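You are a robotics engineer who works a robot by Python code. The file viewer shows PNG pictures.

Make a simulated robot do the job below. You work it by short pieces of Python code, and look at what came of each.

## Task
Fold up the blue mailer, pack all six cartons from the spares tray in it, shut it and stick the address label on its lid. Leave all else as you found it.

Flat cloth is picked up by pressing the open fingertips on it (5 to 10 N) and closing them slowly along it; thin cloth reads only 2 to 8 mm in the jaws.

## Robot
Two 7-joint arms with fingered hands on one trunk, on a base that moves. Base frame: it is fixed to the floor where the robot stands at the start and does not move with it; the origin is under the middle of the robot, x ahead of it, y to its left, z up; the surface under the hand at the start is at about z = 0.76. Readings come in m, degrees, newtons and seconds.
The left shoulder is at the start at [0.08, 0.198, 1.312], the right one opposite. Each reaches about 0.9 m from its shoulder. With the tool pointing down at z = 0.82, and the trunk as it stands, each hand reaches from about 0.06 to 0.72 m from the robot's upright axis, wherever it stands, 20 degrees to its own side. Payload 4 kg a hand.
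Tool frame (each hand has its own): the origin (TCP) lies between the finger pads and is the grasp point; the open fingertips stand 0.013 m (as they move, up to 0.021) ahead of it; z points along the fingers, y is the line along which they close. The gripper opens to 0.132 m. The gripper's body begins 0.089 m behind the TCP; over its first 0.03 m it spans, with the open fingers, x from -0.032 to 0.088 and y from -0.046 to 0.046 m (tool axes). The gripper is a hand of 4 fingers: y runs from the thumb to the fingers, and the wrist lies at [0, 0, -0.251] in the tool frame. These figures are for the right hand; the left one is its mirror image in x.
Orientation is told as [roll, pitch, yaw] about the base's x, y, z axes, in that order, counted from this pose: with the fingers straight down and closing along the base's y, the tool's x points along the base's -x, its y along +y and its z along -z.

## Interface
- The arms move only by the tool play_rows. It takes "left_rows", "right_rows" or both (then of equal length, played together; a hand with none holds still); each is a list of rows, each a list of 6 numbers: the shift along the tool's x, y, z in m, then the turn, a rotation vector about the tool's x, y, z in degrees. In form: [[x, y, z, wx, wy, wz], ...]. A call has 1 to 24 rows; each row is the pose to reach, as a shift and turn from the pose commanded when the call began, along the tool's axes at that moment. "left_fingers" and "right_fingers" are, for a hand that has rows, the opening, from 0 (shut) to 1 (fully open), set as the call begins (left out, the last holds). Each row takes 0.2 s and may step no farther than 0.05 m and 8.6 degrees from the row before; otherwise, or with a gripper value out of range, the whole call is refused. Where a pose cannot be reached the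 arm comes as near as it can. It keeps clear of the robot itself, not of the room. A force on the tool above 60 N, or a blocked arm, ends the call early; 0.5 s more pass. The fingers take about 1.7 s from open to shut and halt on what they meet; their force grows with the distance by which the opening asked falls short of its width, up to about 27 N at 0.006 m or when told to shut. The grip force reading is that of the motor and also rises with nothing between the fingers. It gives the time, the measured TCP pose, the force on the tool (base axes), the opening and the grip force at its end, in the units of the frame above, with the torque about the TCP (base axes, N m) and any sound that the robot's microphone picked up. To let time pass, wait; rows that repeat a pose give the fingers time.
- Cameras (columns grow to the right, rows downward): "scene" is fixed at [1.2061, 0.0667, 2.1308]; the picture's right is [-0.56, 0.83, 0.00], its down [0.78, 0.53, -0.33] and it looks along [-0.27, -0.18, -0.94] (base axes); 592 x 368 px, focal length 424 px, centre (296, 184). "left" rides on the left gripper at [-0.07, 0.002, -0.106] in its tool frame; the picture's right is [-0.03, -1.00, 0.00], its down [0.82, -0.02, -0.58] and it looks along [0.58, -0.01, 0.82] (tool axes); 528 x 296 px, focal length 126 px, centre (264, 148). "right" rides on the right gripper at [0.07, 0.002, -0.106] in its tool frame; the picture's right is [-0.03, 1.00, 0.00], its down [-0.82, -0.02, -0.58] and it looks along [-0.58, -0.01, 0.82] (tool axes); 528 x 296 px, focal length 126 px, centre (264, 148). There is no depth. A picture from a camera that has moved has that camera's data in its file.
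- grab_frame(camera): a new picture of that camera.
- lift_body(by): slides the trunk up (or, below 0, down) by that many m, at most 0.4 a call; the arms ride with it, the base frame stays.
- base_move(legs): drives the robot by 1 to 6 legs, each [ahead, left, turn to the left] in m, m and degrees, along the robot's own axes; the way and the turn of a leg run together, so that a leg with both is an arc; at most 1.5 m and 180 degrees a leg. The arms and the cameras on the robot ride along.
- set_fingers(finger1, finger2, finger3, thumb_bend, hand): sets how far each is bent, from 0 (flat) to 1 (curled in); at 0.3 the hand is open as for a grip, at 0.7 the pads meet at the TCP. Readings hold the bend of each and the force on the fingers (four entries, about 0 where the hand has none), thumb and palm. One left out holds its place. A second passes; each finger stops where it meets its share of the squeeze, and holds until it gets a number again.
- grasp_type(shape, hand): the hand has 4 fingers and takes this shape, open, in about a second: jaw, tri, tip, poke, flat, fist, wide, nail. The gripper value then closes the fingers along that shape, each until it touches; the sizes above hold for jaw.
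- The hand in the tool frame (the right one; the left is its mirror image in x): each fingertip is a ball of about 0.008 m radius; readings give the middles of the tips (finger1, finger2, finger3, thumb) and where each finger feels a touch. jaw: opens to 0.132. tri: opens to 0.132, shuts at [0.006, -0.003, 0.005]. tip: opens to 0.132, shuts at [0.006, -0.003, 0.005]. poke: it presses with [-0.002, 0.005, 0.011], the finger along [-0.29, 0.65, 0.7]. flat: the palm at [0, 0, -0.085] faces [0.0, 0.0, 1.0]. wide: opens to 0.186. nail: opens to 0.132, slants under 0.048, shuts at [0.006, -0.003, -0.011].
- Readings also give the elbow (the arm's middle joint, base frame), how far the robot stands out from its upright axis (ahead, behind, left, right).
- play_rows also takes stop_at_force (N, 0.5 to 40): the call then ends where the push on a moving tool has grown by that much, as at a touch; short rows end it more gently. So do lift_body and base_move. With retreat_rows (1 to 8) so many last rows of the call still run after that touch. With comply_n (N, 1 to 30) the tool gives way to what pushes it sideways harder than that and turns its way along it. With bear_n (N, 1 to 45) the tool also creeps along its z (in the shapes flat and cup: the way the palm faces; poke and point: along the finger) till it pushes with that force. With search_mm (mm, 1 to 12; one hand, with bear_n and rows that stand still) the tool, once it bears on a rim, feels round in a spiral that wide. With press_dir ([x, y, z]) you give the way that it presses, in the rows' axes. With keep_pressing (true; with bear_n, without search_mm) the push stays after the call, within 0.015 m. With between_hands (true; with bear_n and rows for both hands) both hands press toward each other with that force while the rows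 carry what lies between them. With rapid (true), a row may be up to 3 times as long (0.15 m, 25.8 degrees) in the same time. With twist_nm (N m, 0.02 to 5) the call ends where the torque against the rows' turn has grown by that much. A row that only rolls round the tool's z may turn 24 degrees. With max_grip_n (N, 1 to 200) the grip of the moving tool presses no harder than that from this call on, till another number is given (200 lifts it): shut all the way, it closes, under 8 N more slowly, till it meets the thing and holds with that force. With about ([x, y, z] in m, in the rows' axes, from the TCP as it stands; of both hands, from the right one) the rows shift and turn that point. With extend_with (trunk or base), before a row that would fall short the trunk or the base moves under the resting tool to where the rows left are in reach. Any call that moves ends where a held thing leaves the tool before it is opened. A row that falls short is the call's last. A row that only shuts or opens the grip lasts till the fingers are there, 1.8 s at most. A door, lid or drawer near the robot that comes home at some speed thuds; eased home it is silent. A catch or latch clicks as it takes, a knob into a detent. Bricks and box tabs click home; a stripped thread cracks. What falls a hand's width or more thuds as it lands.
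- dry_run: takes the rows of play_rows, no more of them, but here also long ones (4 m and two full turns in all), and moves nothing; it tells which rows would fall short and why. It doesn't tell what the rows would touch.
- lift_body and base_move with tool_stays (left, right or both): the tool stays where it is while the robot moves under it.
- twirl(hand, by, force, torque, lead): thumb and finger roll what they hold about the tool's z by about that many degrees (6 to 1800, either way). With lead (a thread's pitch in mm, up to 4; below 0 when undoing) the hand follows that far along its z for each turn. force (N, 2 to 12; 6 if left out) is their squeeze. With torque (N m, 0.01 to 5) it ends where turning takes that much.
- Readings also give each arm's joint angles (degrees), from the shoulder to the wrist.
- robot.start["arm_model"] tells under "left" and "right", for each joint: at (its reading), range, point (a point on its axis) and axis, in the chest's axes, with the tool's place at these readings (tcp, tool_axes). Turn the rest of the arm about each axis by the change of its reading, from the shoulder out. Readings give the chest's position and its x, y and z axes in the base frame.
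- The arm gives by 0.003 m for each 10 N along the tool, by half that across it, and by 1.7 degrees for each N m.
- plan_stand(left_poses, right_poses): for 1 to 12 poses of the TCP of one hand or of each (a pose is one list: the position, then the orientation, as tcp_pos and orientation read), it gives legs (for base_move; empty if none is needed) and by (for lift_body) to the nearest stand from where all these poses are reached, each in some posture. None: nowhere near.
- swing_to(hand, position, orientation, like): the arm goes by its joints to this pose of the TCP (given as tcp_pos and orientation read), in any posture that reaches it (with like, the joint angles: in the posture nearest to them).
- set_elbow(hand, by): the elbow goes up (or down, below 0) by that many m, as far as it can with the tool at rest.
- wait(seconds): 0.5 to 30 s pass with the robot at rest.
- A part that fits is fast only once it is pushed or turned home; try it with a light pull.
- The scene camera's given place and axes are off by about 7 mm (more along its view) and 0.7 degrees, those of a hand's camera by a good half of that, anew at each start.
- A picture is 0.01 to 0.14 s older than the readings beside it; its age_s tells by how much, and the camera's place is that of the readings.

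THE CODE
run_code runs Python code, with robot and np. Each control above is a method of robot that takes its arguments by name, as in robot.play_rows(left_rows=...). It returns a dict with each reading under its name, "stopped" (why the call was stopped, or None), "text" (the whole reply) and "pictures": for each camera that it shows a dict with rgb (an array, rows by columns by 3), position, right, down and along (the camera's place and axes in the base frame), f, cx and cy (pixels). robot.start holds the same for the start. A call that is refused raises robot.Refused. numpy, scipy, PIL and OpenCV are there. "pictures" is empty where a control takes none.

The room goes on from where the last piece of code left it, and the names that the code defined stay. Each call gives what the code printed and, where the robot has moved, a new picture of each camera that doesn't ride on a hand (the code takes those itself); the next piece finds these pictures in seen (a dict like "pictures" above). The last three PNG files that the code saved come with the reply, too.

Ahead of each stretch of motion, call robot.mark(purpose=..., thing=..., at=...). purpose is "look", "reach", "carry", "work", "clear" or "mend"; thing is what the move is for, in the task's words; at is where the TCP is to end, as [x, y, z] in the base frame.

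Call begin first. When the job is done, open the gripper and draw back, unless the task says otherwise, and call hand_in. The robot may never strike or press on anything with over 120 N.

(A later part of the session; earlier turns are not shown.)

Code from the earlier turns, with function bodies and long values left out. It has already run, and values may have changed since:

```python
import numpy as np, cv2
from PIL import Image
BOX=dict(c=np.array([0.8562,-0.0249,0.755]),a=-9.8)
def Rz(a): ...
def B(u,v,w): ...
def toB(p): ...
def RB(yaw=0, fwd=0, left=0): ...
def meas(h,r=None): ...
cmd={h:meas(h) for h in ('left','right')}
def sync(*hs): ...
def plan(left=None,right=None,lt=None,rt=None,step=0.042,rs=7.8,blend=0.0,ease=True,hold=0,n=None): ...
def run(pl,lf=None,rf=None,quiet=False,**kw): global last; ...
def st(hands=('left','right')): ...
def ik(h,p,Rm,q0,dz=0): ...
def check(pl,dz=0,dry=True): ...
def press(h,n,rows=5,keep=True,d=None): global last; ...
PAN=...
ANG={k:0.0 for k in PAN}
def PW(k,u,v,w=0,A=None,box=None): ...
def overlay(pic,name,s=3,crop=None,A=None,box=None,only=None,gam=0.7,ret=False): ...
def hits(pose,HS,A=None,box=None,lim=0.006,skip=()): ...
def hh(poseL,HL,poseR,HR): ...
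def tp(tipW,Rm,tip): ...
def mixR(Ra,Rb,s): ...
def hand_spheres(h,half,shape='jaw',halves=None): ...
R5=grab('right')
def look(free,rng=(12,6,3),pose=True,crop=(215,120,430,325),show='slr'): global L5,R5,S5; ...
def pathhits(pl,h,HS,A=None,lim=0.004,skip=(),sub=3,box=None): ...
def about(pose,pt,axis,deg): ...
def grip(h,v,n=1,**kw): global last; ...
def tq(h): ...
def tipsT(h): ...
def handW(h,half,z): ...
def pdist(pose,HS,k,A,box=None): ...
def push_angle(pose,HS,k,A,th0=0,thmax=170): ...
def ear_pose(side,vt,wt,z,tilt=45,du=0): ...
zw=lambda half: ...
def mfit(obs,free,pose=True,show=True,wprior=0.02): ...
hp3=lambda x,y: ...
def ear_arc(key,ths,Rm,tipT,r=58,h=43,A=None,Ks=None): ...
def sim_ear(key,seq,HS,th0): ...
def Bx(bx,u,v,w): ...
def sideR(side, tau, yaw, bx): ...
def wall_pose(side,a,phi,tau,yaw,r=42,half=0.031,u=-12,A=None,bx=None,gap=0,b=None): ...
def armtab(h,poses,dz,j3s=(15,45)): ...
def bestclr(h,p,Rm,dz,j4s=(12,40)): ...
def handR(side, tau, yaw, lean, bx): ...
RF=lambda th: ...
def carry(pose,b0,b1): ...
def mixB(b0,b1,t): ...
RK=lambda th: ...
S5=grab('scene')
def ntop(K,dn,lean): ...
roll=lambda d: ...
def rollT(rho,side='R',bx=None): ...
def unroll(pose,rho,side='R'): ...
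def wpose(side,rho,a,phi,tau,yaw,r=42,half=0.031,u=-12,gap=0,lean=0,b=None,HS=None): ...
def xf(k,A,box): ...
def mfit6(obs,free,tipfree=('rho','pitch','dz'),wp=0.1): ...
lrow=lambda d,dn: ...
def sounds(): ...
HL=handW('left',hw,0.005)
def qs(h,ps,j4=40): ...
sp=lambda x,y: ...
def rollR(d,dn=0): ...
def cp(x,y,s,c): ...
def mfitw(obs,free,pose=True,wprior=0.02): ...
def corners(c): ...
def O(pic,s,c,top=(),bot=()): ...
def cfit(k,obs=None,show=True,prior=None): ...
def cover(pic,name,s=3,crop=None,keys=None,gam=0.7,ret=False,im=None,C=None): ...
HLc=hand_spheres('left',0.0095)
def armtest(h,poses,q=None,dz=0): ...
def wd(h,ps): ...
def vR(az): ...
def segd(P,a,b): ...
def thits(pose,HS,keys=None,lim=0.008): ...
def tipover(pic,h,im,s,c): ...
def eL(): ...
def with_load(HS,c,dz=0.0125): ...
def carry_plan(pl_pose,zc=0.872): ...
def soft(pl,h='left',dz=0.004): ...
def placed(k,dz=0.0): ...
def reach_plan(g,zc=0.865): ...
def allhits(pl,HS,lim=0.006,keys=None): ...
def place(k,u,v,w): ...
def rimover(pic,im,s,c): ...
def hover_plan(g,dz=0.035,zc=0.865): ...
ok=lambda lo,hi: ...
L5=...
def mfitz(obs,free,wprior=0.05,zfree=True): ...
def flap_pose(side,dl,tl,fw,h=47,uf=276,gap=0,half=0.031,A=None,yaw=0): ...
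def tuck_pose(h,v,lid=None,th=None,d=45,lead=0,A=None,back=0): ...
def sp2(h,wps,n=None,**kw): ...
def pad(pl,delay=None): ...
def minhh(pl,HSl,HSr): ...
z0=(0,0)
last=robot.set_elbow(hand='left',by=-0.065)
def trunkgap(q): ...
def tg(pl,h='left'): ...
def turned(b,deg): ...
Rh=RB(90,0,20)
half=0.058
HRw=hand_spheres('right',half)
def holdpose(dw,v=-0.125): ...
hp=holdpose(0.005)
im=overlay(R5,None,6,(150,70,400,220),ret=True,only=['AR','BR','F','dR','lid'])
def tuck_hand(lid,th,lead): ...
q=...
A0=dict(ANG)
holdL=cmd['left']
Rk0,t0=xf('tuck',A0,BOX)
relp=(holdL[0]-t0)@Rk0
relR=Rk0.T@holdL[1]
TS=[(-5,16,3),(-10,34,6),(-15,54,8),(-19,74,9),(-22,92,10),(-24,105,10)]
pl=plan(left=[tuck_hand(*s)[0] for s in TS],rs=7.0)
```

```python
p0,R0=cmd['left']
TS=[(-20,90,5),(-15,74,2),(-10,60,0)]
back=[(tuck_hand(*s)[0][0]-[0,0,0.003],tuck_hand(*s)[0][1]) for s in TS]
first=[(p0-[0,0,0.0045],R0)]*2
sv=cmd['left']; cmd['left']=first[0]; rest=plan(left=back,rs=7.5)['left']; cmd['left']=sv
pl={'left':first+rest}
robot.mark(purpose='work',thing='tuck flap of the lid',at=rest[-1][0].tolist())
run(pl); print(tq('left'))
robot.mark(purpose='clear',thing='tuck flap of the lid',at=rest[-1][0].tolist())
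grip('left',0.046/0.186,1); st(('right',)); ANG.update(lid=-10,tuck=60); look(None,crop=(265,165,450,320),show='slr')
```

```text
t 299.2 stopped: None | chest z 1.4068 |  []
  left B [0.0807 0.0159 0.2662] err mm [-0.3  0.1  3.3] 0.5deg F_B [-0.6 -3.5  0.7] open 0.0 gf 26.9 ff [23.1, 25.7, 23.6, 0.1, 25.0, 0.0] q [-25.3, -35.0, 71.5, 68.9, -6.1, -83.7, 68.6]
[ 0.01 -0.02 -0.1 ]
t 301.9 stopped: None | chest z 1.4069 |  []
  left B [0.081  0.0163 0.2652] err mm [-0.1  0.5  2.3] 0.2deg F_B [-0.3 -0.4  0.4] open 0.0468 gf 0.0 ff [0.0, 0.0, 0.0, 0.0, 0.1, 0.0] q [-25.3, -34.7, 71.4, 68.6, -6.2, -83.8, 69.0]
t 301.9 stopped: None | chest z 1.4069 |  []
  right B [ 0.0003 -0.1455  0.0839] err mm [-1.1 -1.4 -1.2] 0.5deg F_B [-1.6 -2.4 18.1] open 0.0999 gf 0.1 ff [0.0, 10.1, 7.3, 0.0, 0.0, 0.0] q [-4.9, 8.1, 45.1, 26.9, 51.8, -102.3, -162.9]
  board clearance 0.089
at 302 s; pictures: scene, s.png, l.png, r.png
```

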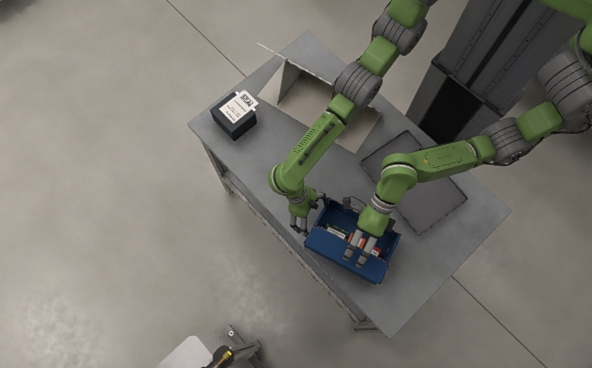

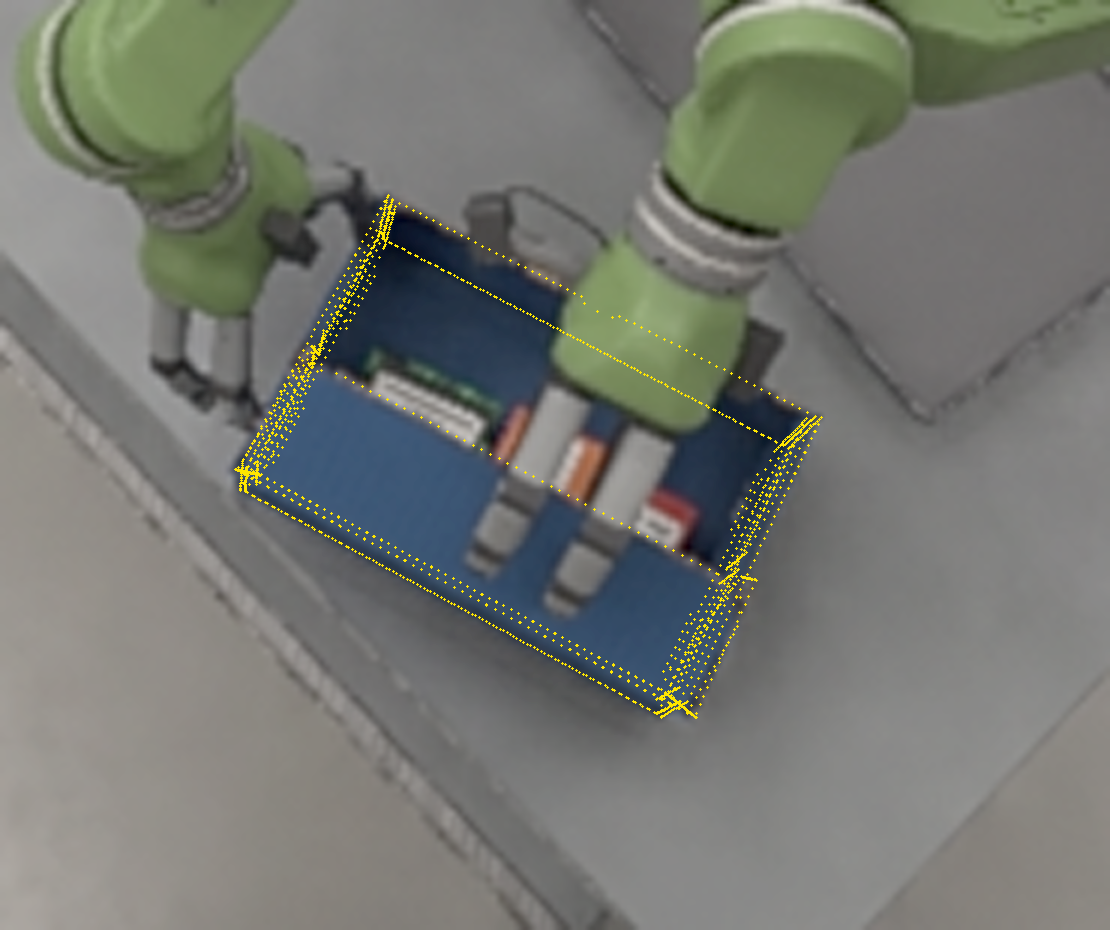

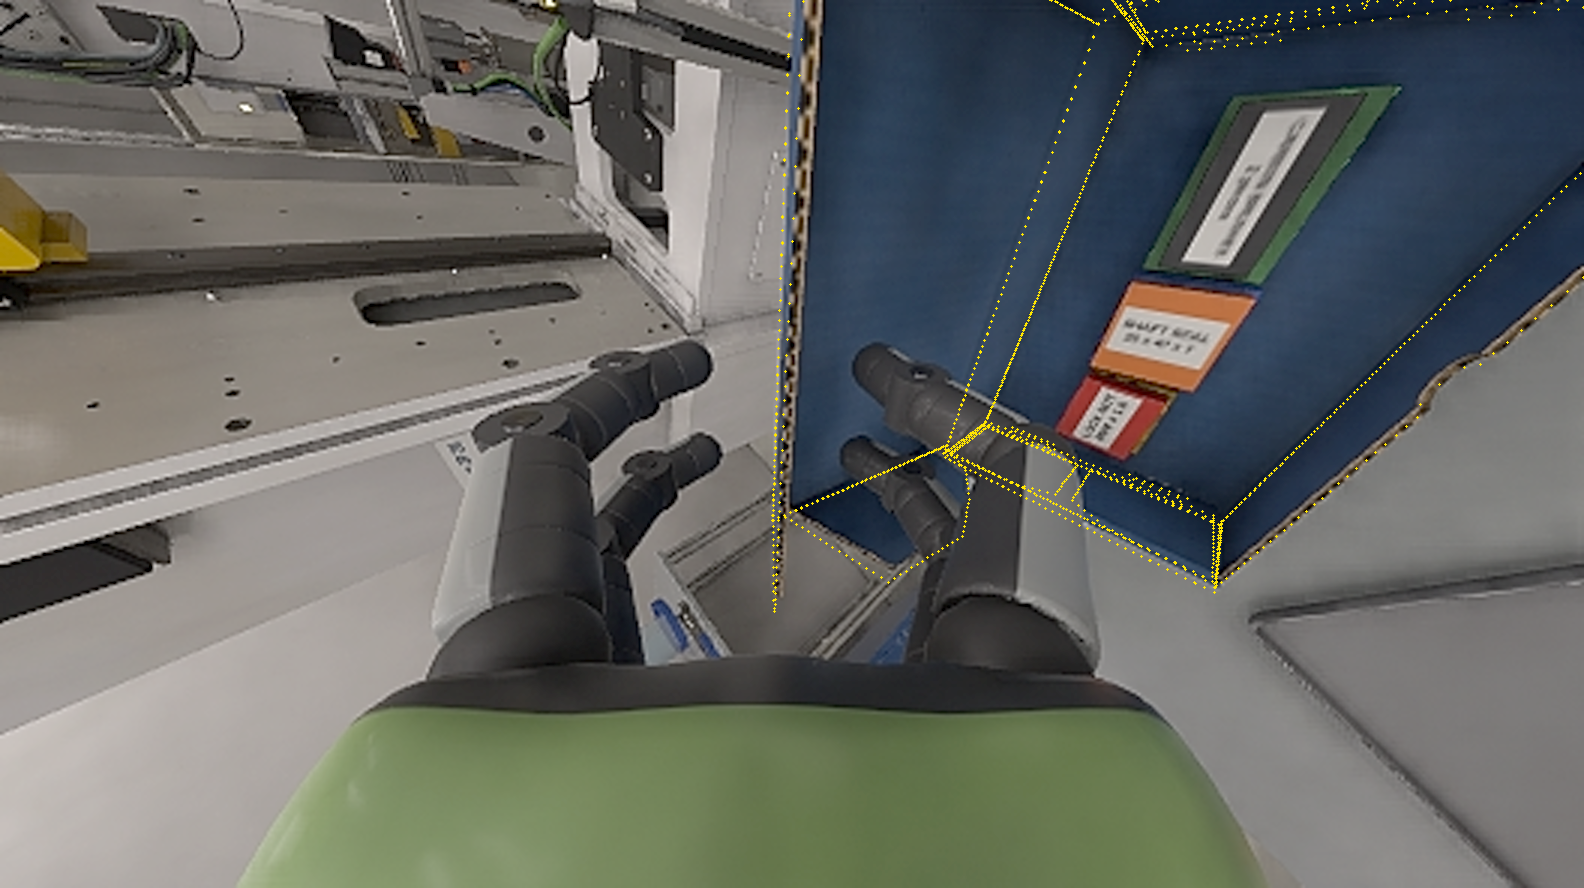

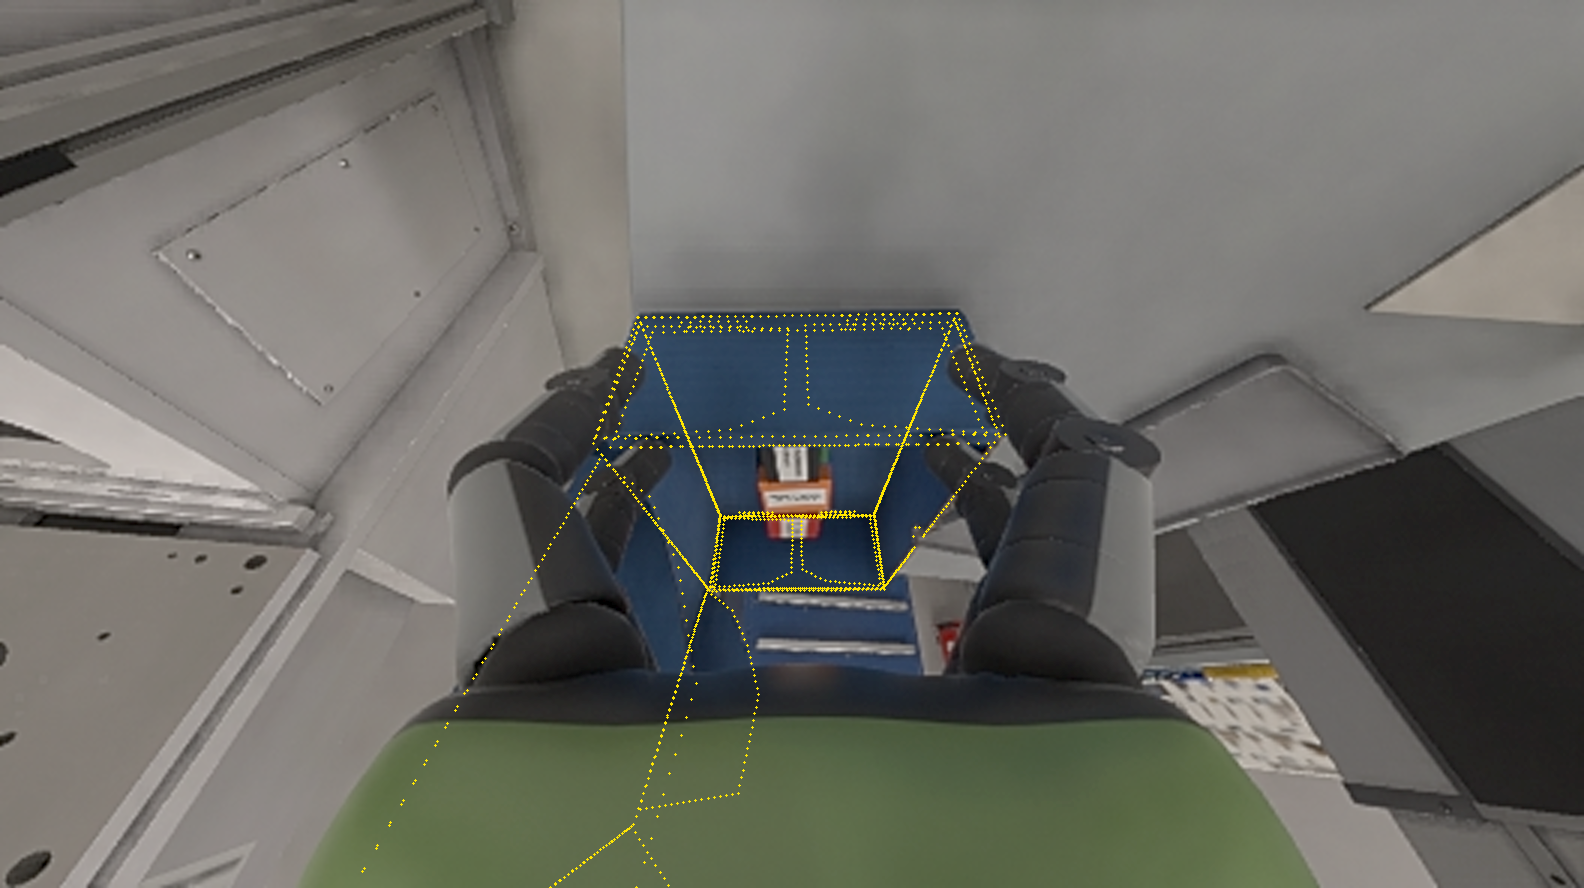

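```python
obs=[(L5,cp(812,5,3,z0),'tuck',(386,-70,-1.2),(386,-60,-1.2)),(L5,cp(783,560,3,z0),'tuck',(386,70,-1.2),(386,60,-1.2)),(L5,cp(792,513,3,z0),'lid',(318,114.5,0)),(L5,cp(897,565,3,z0),'dL',(288,181,-1.2)),(L5,cp(1218,585,3,z0),'F',(-156.5,122,-1.2)),(L5,cp(1570,278,3,z0),'F',(-156.5,-40,-1.2),(-156.5,-60,-1.2)),(L5,cp(1150,45,3,z0),'base',(80,-118,0)),
(R5,cp(638,312,3,z0),'AR',(82,-126,-2.5)),(R5,cp(963,308,3,z0),'AR',(-82,-126,-2.5)),(R5,cp(1008,430,3,z0),'AR',(-82,-202,-2.5)),(R5,cp(887,588,3,z0),'BL',(-80,206,-2))]
ANG.update(lid=-9,tuck=62); mfitz(obs,['lid','tuck'],zfree=False,wprior=0.1)
from scipy.optimize import brentq
TF=np.array([0,-0.031,0.005]); TBk=np.array([0,0.031,0.005])
def cpose(lid,th,phi=None,gap=0,dt=42,v=12,tgap=0):
    A_=dict(ANG); A_.update(lid=lid,tuck=th); P=PW('tuck',318+dt,v,-10.5-tgap,A_); Rk,t=xf('lid',A_,BOX)
    def loc(ph): ps=tp(P,RB(-90,ph,0),TF); return ((ps[0]+ps[1]@TBk)-t)@Rk*1000
    if phi is None: phi=brentq(lambda ph:-loc(ph)[2]-10.5-gap,-60,75)
    l=loc(phi); return tp(P,RB(-90,phi,0),TF),A_,(round(phi,1),round(318-l[0],1),round(-l[2]-10.5,1))
def tipinfo(A_): return (toB(PW('tuck',386,0,-2.5,A_))*1000).round(0)[[0,2]]
for lid,th,phi in [(-9,62,6),(5,62,6),(20,64,8),(34,68,12),(45,75,16),(52,83,None),(56,92,None),(59,101,None),(62,108,None),(67,108,None),(73,108,None)]:
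    ps,A_,inf=cpose(lid,th,phi); print(lid,th,'phi,dl,gap',inf,'tcp',(toB(ps[0])*1000).round(),'tuck tip',tipinfo(A_),{k:float(v) for k,v in hits(ps,HL,A_,lim=0.004).items() if 'f1' not in k and 'f3' not in k},hh(ps,HL,cmd['right'],HRw)[0])
```

```text
box [0.8842 0.0526 0.7615] 4.58 {'lid': -8.2, 'tuck': 58.5} [0.7 0.7 7.  6.3 0.3 3.3 1.1 1.7 0.5 1.5 2.8]
-9 62 phi,dl,gap (6, np.float64(-46.8), np.float64(16.7)) tcp [117.  12. 276.] tuck tip [ 62. 278.] {'tuck/f4.d': 2.5, 'tuck/f4.tip': -0.5} 129.2
5 62 phi,dl,gap (6, np.float64(-31.9), np.float64(19.3)) tcp [ 71.  12. 271.] tuck tip [ 14. 267.] {'tuck/f4.tip': -0.5} 108.4
20 64 phi,dl,gap (8, np.float64(-16.7), np.float64(17.3)) tcp [ 23.  12. 254.] tuck tip [-34. 240.] {'tuck/f4.tip': -0.5} 94.1
34 68 phi,dl,gap (12, np.float64(-3.9), np.float64(12.6)) tcp [-16.  12. 226.] tuck tip [-69. 202.] {'tuck/f4.tip': -0.5} 94.2
45 75 phi,dl,gap (16, np.float64(7.5), np.float64(6.7)) tcp [-40.  12. 195.] tuck tip [-87. 163.] {'tuck/f4.tip': -0.5} 99.2
52 83 phi,dl,gap (15.5, np.float64(19.8), np.float64(0.0)) tcp [-49.  12. 171.] tuck tip [-91. 134.] {'lid/f2.tip': -0.5, 'tuck/f4.tip': -0.5} 92.4
56 92 phi,dl,gap (22.8, np.float64(23.4), np.float64(-0.0)) tcp [-52.  12. 157.] tuck tip [-86. 115.] {'lid/f2.tip': -0.5, 'tuck/f4.tip': -0.5} 97.7
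59 101 phi,dl,gap (27.4, np.float64(28.6), np.float64(-0.0)) tcp [-51.  12. 146.] tuck tip [-78. 101.] {'lid/f2.tip': -0.5, 'tuck/f4.tip': -0.5} 98.4
62 108 phi,dl,gap (30.3, np.float64(34.0), np.float64(0.0)) tcp [-50.  12. 137.] tuck tip [-72.  90.] {'lid/f2.tip': -0.5, 'tuck/f4.tip': -0.5} 97.1
67 108 phi,dl,gap (35.3, np.float64(34.0), np.float64(0.0)) tcp [-55.  12. 125.] tuck tip [-72.  76.] {'lid/f2.tip': -0.5, 'tuck/f4.tip': -0.5} 96.6
73 108 phi,dl,gap (41.3, np.float64(34.0), np.float64(0.0)) tcp [-59.  12. 110.] tuck tip [-71.  60.] {'F/f4.tip': 2.6, 'lid/f2.tip': -0.5, 'tuck/f4.tip': -0.5} 92.9
at 302 s; pictures: none, as the robot has not moved
```

```python
sync('left'); l0,t0_=ANG['lid'],ANG['tuck']
R0=cmd['left'][1]
W=[(PW('tuck',318+84,14,26),mixR(R0,RB(-90,6,0),0.2)),(PW('tuck',318+88,13,-12),mixR(R0,RB(-90,6,0),0.6)),(PW('tuck',318+62,12,-21),RB(-90,7,0)),(PW('tuck',318+44,12,-13),RB(-90,6,0))]
pl1=plan(left=W,lt=TF,blend=0.008,step=0.035); print(len(pl1['left']),pathhits(pl1,'left',HL,lim=0.008))
PS=[(-4,60,6),(4,61,6),(12,62,7),(20,64,8),(27,66,10),(34,68,12)]
L2_=[cpose(*s)[0] for s in PS]
pl={'left':pl1['left']+L2_}; check(pl); print(tg(pl),max(np.linalg.norm(a[0]-b[0]) for a,b in zip(pl['left'],pl['left'][1:])))
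```

```text
7 {'tuck/f3.tip': (2.0, 6), 'tuck/f4.tip': (2.0, 6), 'tuck/f3.d': (4.5, 6), 'tuck/f4.d': (4.5, 6), 'tuck/f3.m': (7.0, 6), 'tuck/f4.m': (7.0, 6)}
left 13 rows; ik err [0.002 0.002 0.262] q end [ -23.  -33.   85.   52.   32. -117.   77.]
every row is in reach
left fingertips at the last pose, as now bent (base frame): [[0.901, 0.048, 0.988], [0.899, 0.084, 0.988], [0.839, 0.079, 0.976], [0.841, 0.042, 0.975]]
0.14 0.027779264194552775
at 302 s; pictures: scene
```

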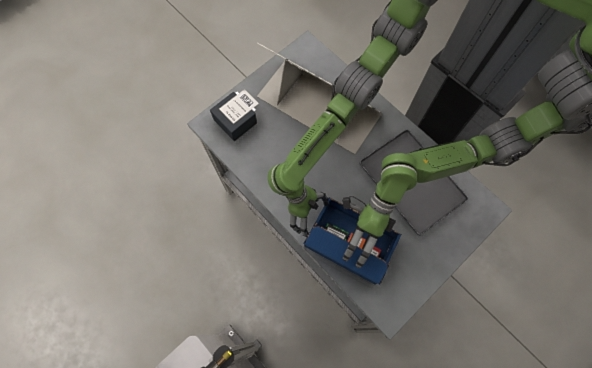

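```python
robot.mark(purpose='work',thing='lid of the mailer',at=pl['left'][-1][0].tolist())
run(pl); st(('right',)); ANG.update(lid=34,tuck=68); look(None,crop=(280,175,425,300),show='slr')
```

```text
t 305.0 stopped: None | chest z 1.4069 |  []
  left B [-0.0145  0.0113  0.2272] err mm [ 1.3 -0.7  1.4] 0.4deg F_B [-0.3  0.2  2. ] open 0.0466 gf 0.0 ff [0.0, 0.0, 1.9, 0.0, 0.4, 0.0] q [-22.7, -34.6, 89.2, 48.2, 30.4, -114.2, 75.8]
t 305.0 stopped: None | chest z 1.4069 |  []
  right B [ 0.0014 -0.1431  0.0838] err mm [-1.1 -1.4 -1.3] 0.5deg F_B [-1.1 -1.3 16.4] open 0.0997 gf 0.0 ff [0.0, 10.9, 5.6, 0.0, 0.0, 0.0] q [-4.9, 8.4, 44.9, 26.7, 51.7, -102.3, -162.9]
  board clearance 0.090
at 305 s; pictures: scene, s.png, l.png, r.png
```

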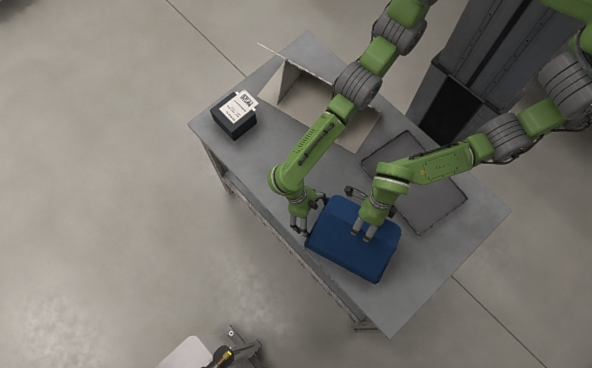

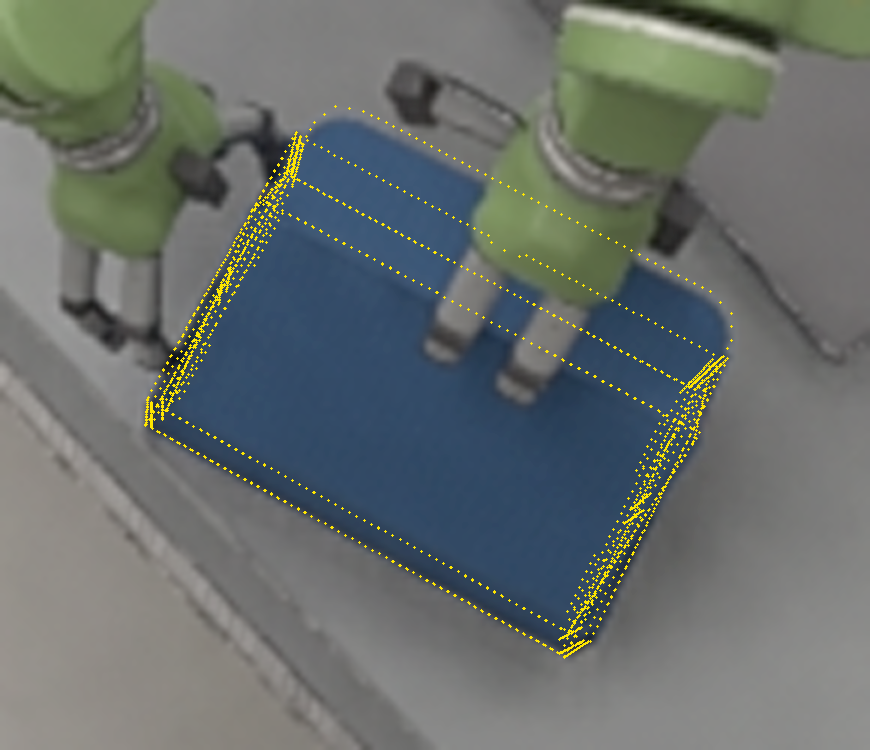

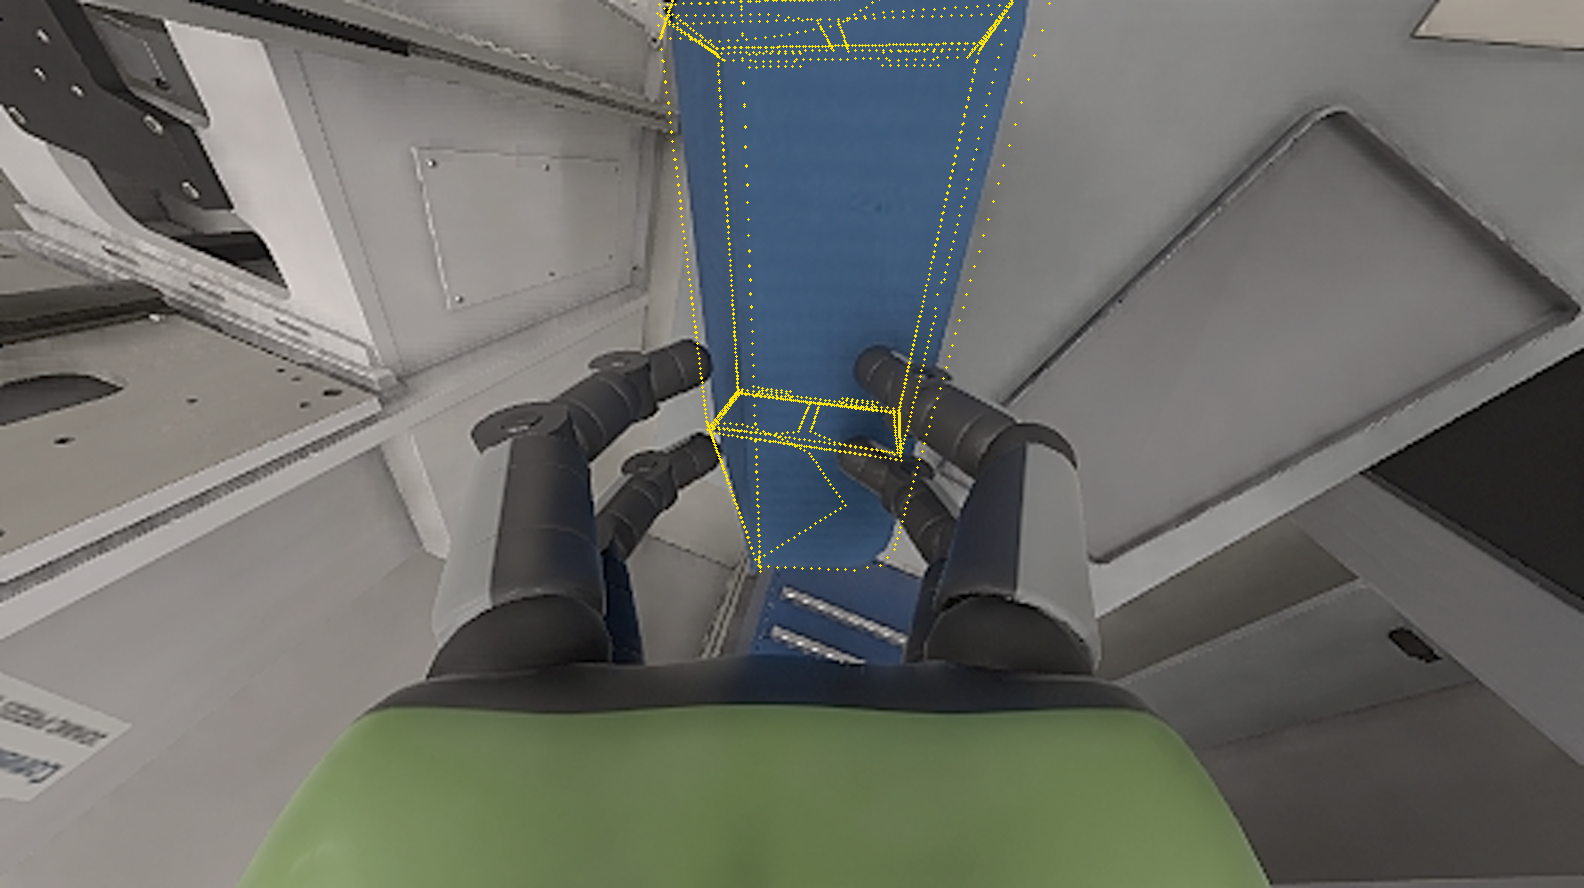

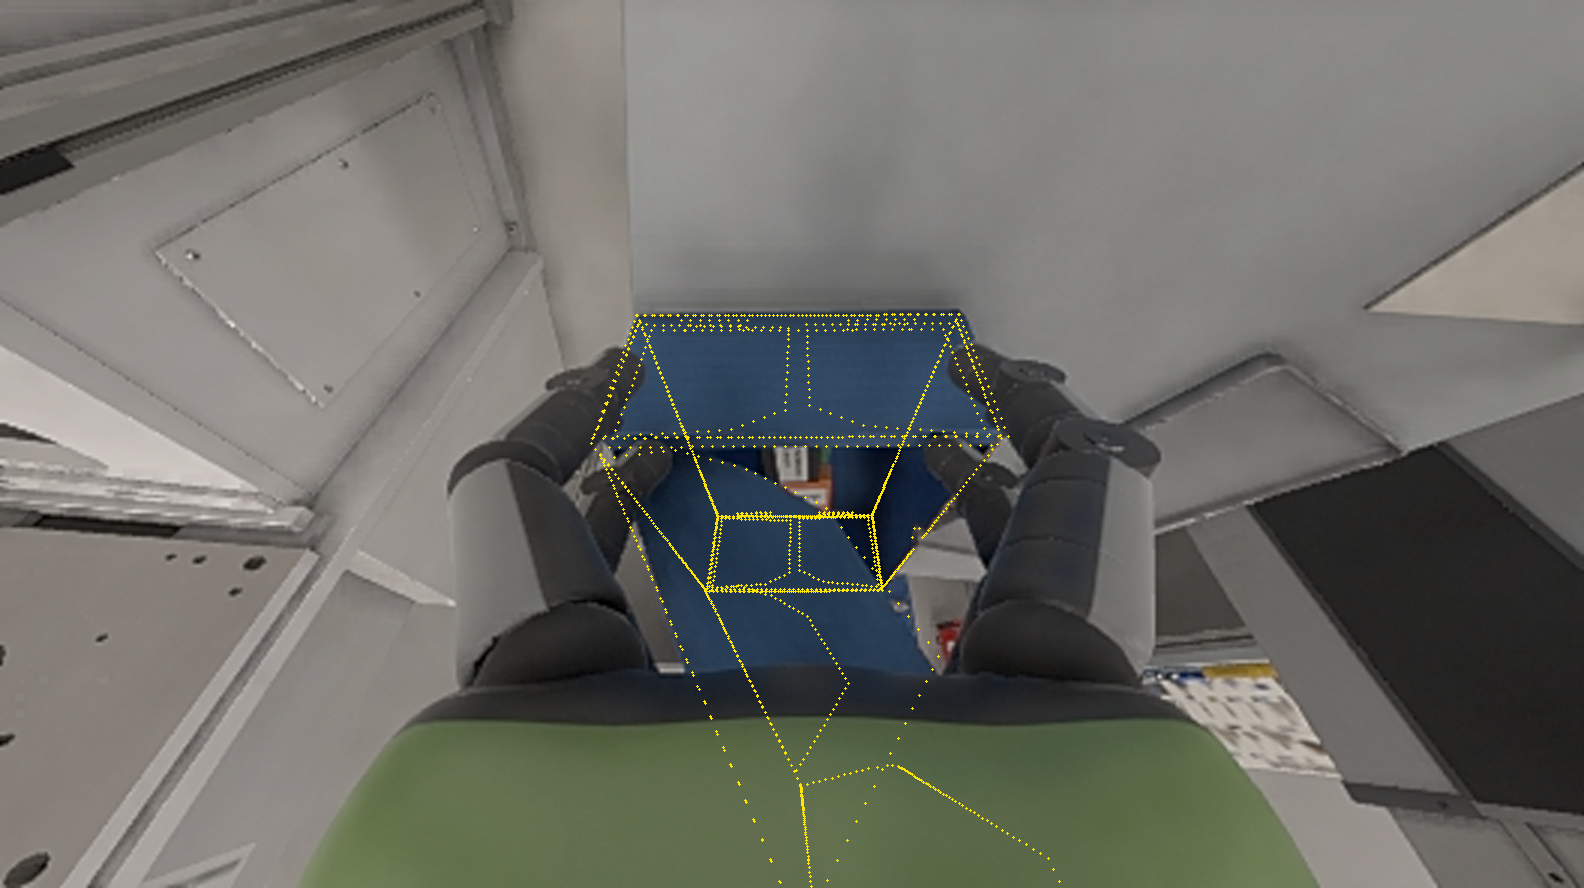

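```python
print(ANG); print(BOX)
st('lr') if False else None
print(last['text'])
```

```text
{'base': 0.0, 'F': 90.28110041368555, 'K': 88.34398162378342, 'lid': 34, 'tuck': 68, 'eFL': 90.0, 'eKL': 90.0, 'dL': 90.0, 'AL': 90.0, 'BL': 90.0, 'CL': 90.0, 's1L': 0.0, 's2L': 0.0, 'eFR': 90.0, 'eKR': 90.0, 'dR': 92.0, 'AR': 90.0, 'BR': 90.0, 'CR': 90.0, 's1R': 0.0, 's2R': 0.0}
{'c': array([0.8842, 0.0526, 0.7615]), 'a': np.float64(4.575204016018936)}
time_s: 305.0
left_tcp_pos: [0.8689, 0.0627, 0.9887]
left_orientation: [12.0, -0.3, -85.1]
left_wrist_force: [-0.3, 0.2, 2.0]
left_ft_torque: [0.03, 0.1, -0.06]
left_opening: 0.0466
left_grasp_force: 0.0
left_shape: wide
left_bend: [0.56, 0.56, 0.57, 0.56]
left_finger forces: [0.0, 0.0, 1.9, 0.0, 0.4, 0.0]
left_fingertips: [[-0.0183, 0.0313, 0.0048], [0.0179, 0.0311, 0.0056], [0.0175, -0.029, 0.0051], [-0.0183, -0.0326, 0.0047]]
left_touch: [-, -, [0.0196, -0.0288, 0.0137], [-0.0222, -0.0355, 0.014]]
left_joint angles: [-22.7, -34.6, 89.2, 48.2, 30.4, -114.2, 75.8]
left_elbow: [0.5647, 0.2325, 1.1999]
right_tcp_pos: [0.897, -0.0899, 0.8453]
right_orientation: [-0.1, -20.2, 95.3]
right_wrist_force: [-1.0, -1.4, 16.4]
right_still pressing with: 18
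right_ft_torque: [0.26, 0.33, 0.06]
right_opening: 0.0997
right_grasp_force: 0.0
right_shape: jaw
right_bend: [0.4, 0.4, 0.4, 0.4]
right_finger forces: [0.0, 10.9, 5.6, 0.0, 0.0, 0.0]
right_fingertips: [[0.0185, 0.0573, 0.0055], [-0.0178, 0.0565, 0.0056], [-0.0189, -0.0575, 0.0053], [0.0193, -0.0579, 0.0058]]
right_touch: [-, [-0.0141, 0.0594, 0.0138], [-0.0142, -0.0616, 0.0141], -]
right_joint angles: [-4.9, 8.4, 44.9, 26.7, 51.7, -102.3, -162.9]
right_elbow: [0.6135, -0.1404, 1.1683]
left joints allow a turn about the tool's z of: [260.0, -90.0]
trunk travel left (down, up): [-0.817, 0.023]
robot x, y, heading: [0.3941, 0.0876, -11.5]
stands out: [0.614, 0.275, 0.307, 0.275]
chest position: [0.395, 0.0876, 1.4069]
chest axes: [[0.9796, -0.2008, 0.0002], [0.2008, 0.9796, 0.0002], [-0.0003, -0.0002, 1.0]]
stops so far: 3
at 305 s; pictures: none, as the robot has not moved
```

```python
look(None)
for l,th in [(34,68),(40,71),(45,75),(52,83),(56,92),(59,101),(62,108),(67,108),(71.5,108)]:
    for ph in ([14] if l==40 else [16] if l==45 else [12] if l==34 else [None]):
        ps,A,info=cpose(l,th,ph); print(l,th,info,tipinfo(A),toB(ps[0]).round(4))
print(PAN['lid'],PAN['tuck'],PAN['dL'],PAN['dR'],TF,TBk)
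```

```text
34 68 (12, np.float64(-3.9), np.float64(12.6)) [-69. 202.] [-0.0158  0.012   0.2258]
40 71 (14, np.float64(2.0), np.float64(9.7)) [-81. 182.] [-0.0298  0.012   0.2103]
45 75 (16, np.float64(7.5), np.float64(6.7)) [-87. 163.] [-0.0396  0.012   0.1955]
52 83 (15.5, np.float64(19.8), np.float64(0.0)) [-91. 134.] [-0.0487  0.012   0.1705]
56 92 (22.8, np.float64(23.4), np.float64(-0.0)) [-86. 115.] [-0.0517  0.012   0.1572]
59 101 (27.4, np.float64(28.6), np.float64(-0.0)) [-78. 101.] [-0.051   0.012   0.1464]
62 108 (30.3, np.float64(34.0), np.float64(0.0)) [-72.  90.] [-0.0499  0.012   0.1366]
67 108 (35.3, np.float64(34.0), np.float64(0.0)) [-72.  76.] [-0.0546  0.012   0.1247]
71.5 108 (39.8, np.float64(34.0), np.float64(-0.0)) [-72.  64.] [-0.058   0.012   0.1137]
('K', ((158, 0), (0, -1)), [(158, -114.5), (158, 114.5), (318, 114.5), (318, -114.5)]) ('lid', ((318, 0), (0, -1)), [(318, -110), (318, 110), (368, 110), (381, 105), (386, 92), (386, -92), (381, -105), (368, -110)]) ('lid', ((0, 114.5), (1, 0)), [(160, 114.5), (172, 142), (196, 163), (228, 181), (288, 181), (310, 116), (318, 114.5)]) ('lid', ((0, -114.5), (-1, 0)), [(160, -114.5), (172, -142), (196, -163), (228, -181), (288, -181), (310, -116), (318, -114.5)]) [ 0.    -0.031  0.005] [0.    0.031 0.005]
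at 305 s; pictures: s.png, l.png, r.png
```

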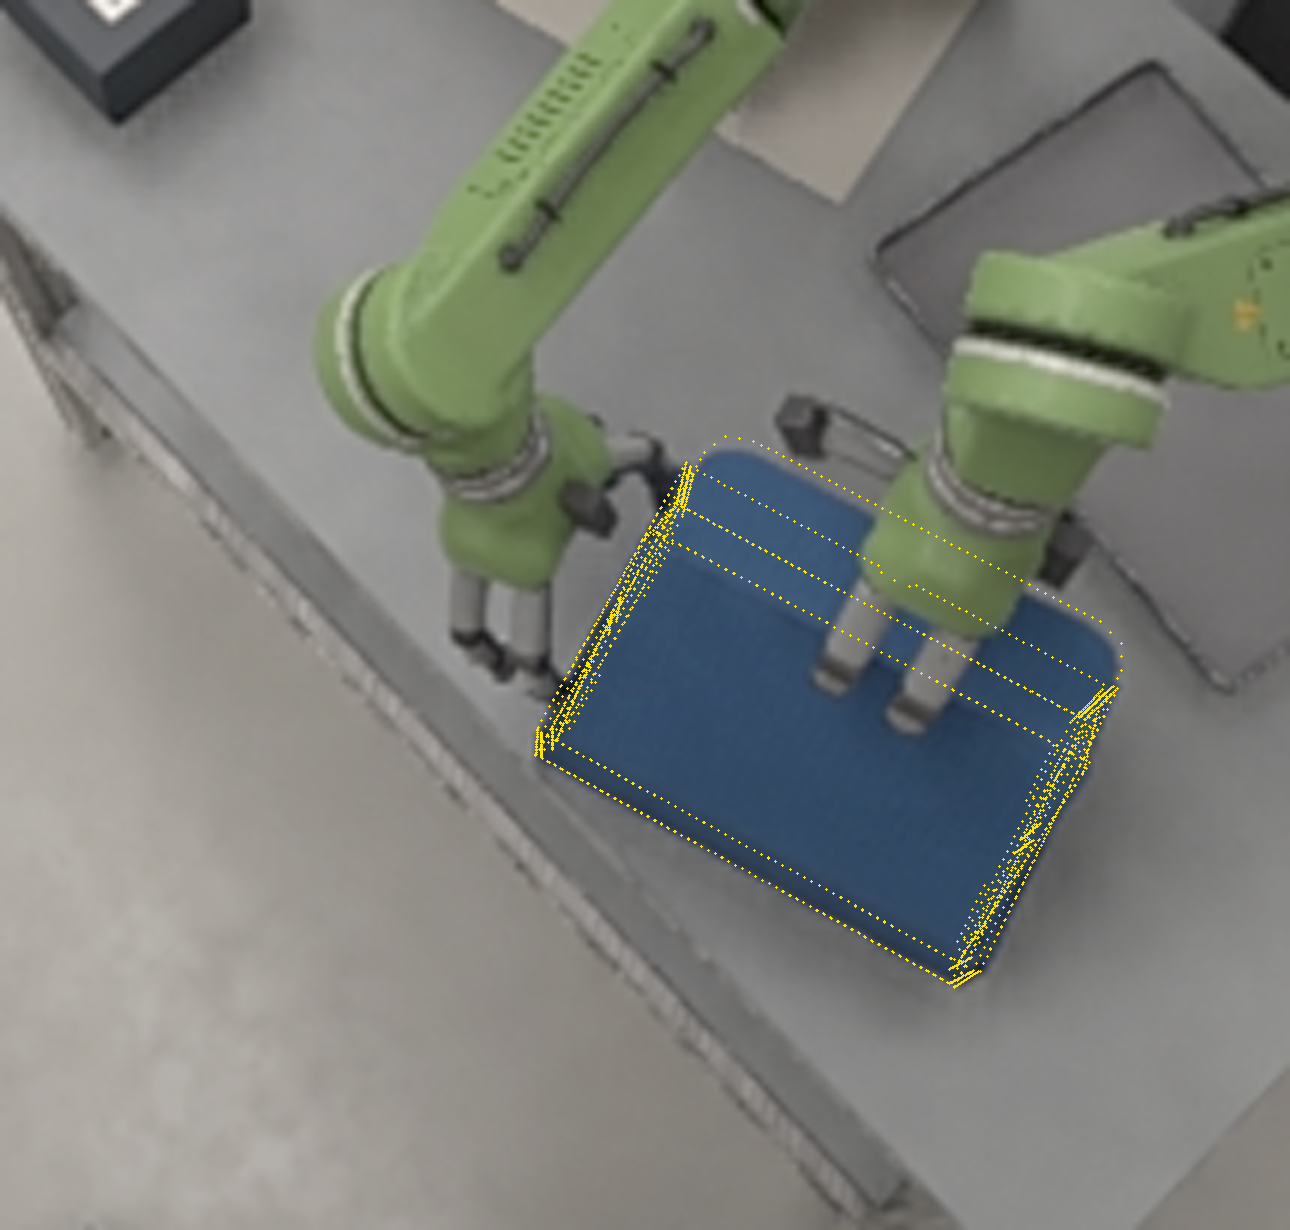

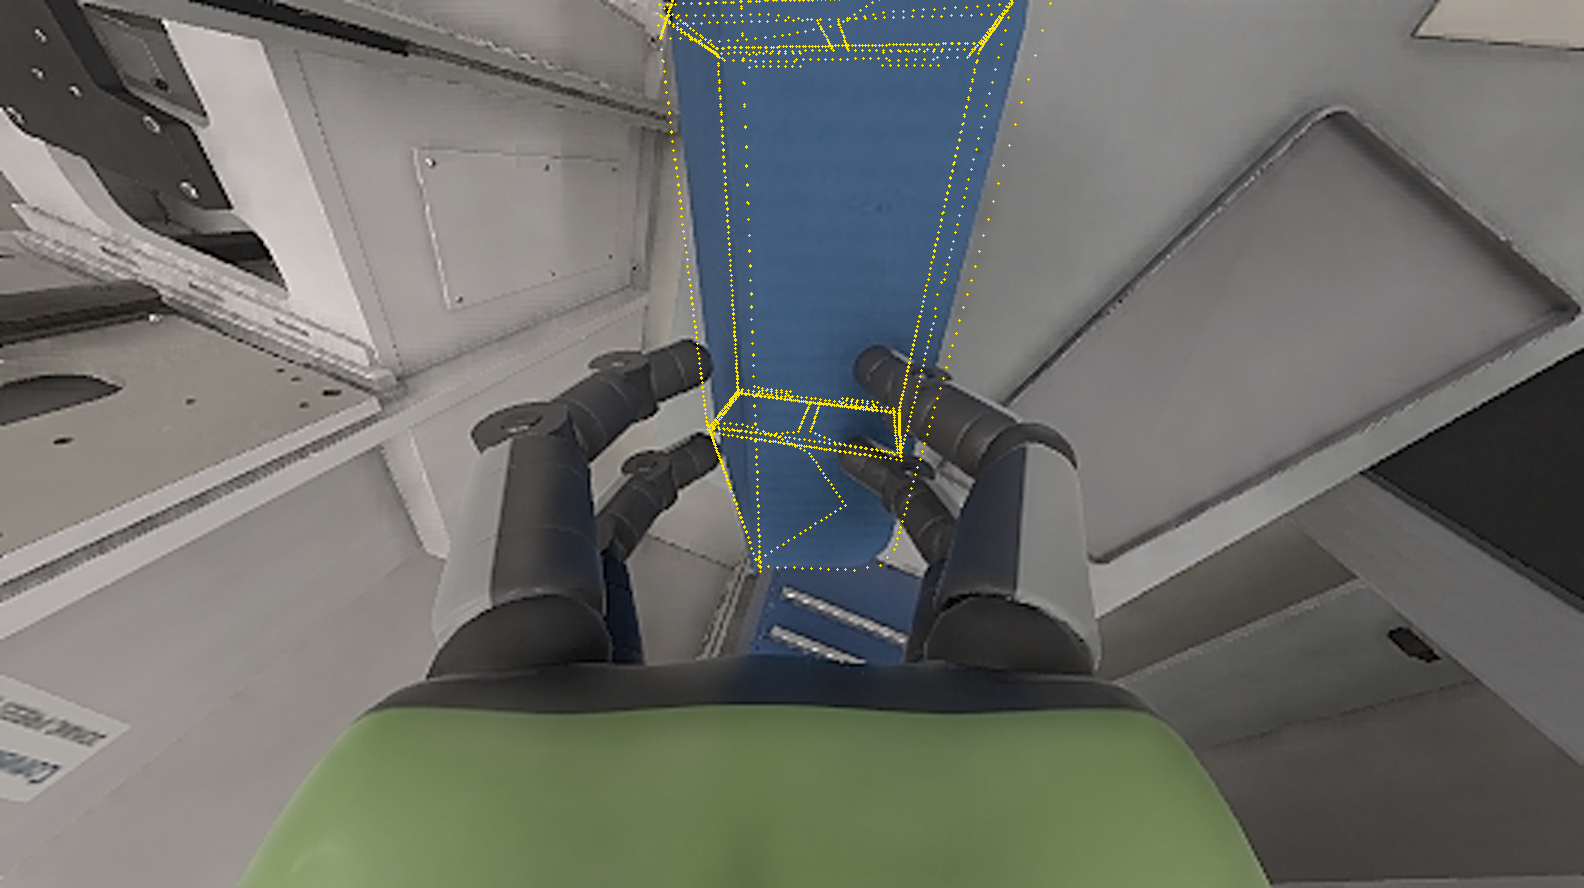

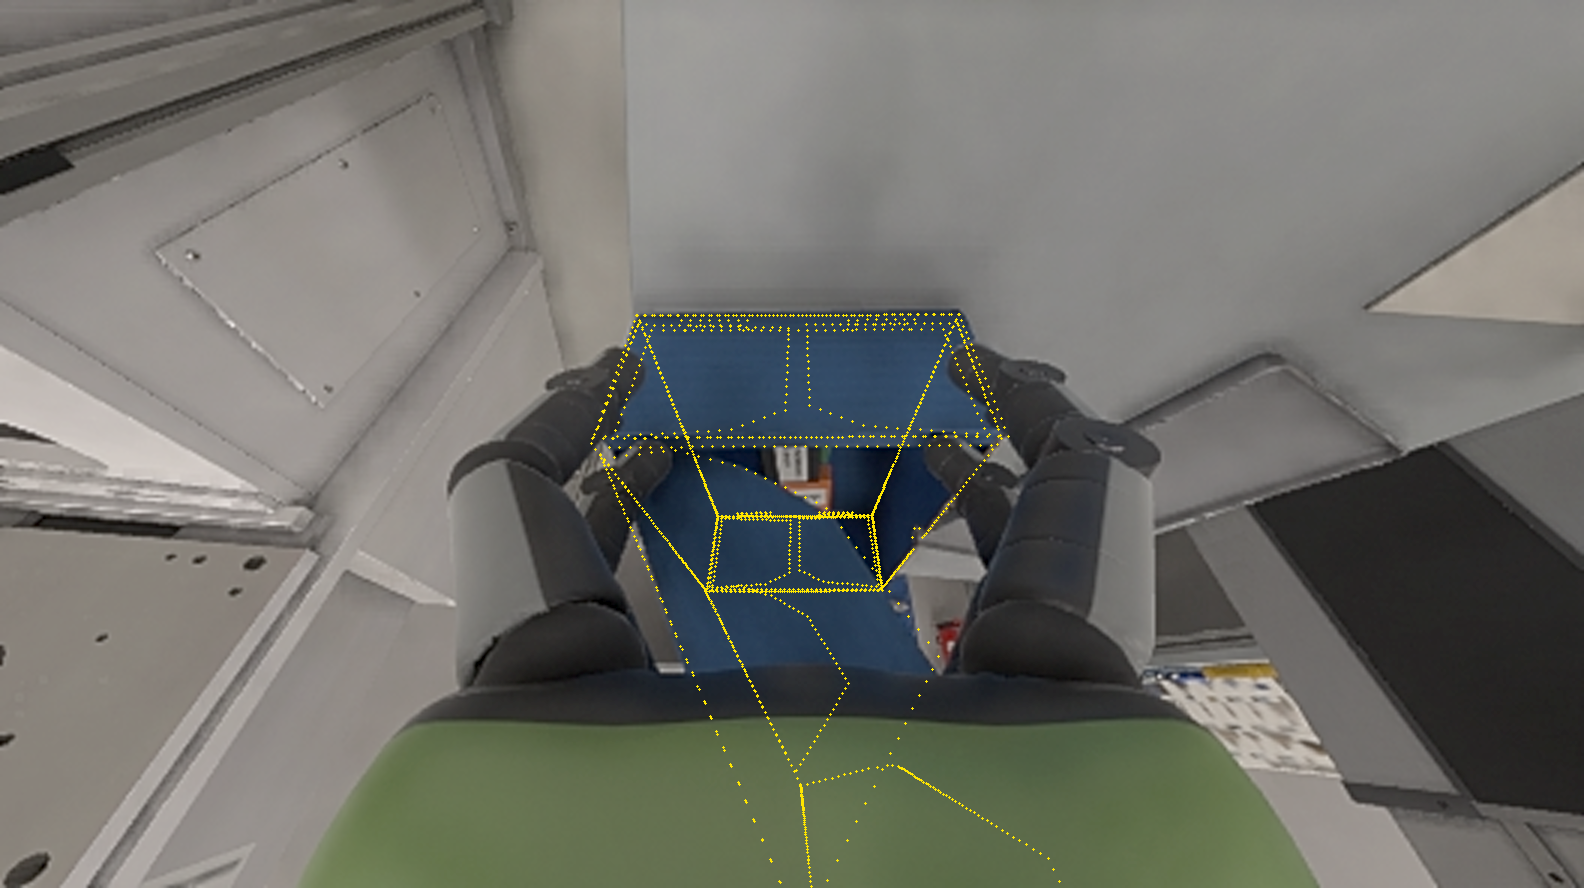

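```python
wp=[cpose(40,71,14)[0],cpose(45,75,16)[0],cpose(52,83,19)[0],cpose(56,92)[0],cpose(59,101)[0],cpose(62,107)[0]]
print(cpose(52,83,19)[2])
pl=plan(left=wp,step=0.008,rs=3)
check(pl); print(tg(pl))
robot.mark(purpose='work',thing='mailer lid',at=list(wp[-1][0]))
run(pl,stop_at_force=10); st(('right',))
print(last['left_touch'])
ANG.update(lid=62,tuck=107)
look(None)
```

```text
(19, np.float64(16.7), np.float64(2.0))
left 14 rows; ik err [0.    0.001 0.162] q end [-36. -47.  74.  62.  -1. -84.  81.]
every row is in reach
left fingertips at the last pose, as now bent (base frame): [[0.865, 0.045, 0.909], [0.862, 0.08, 0.909], [0.809, 0.076, 0.878], [0.811, 0.04, 0.878]]
0.14
t 309.7 stopped: None | chest z 1.4068 |  []
  left B [-0.0516  0.0121  0.1373] err mm [-1.1  0.1  0.3] 0.5deg F_B [-4.1 -0.5  2.6] open 0.0463 gf 0.1 ff [0.0, 0.0, 2.6, 0.0, 1.6, 0.1] q [-36.4, -46.9, 74.0, 61.6, -0.4, -84.5, 81.7]
t 309.7 stopped: None | chest z 1.4068 |  []
  right B [ 0.0024 -0.1441  0.0839] err mm [-0.1 -2.5 -1.2] 0.6deg F_B [ 2.5 -3.4 16.3] open 0.1006 gf 0.0 ff [0.0, 11.0, 5.6, 0.1, 0.0, 0.0] q [-4.9, 8.7, 44.5, 26.6, 51.6, -101.8, -162.9]
  board clearance 0.090
[None, None, [0.0187, -0.0258, 0.0098], [-0.0185, -0.0271, 0.0102]]
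at 310 s; pictures: scene, s.png, l.png, r.png
```

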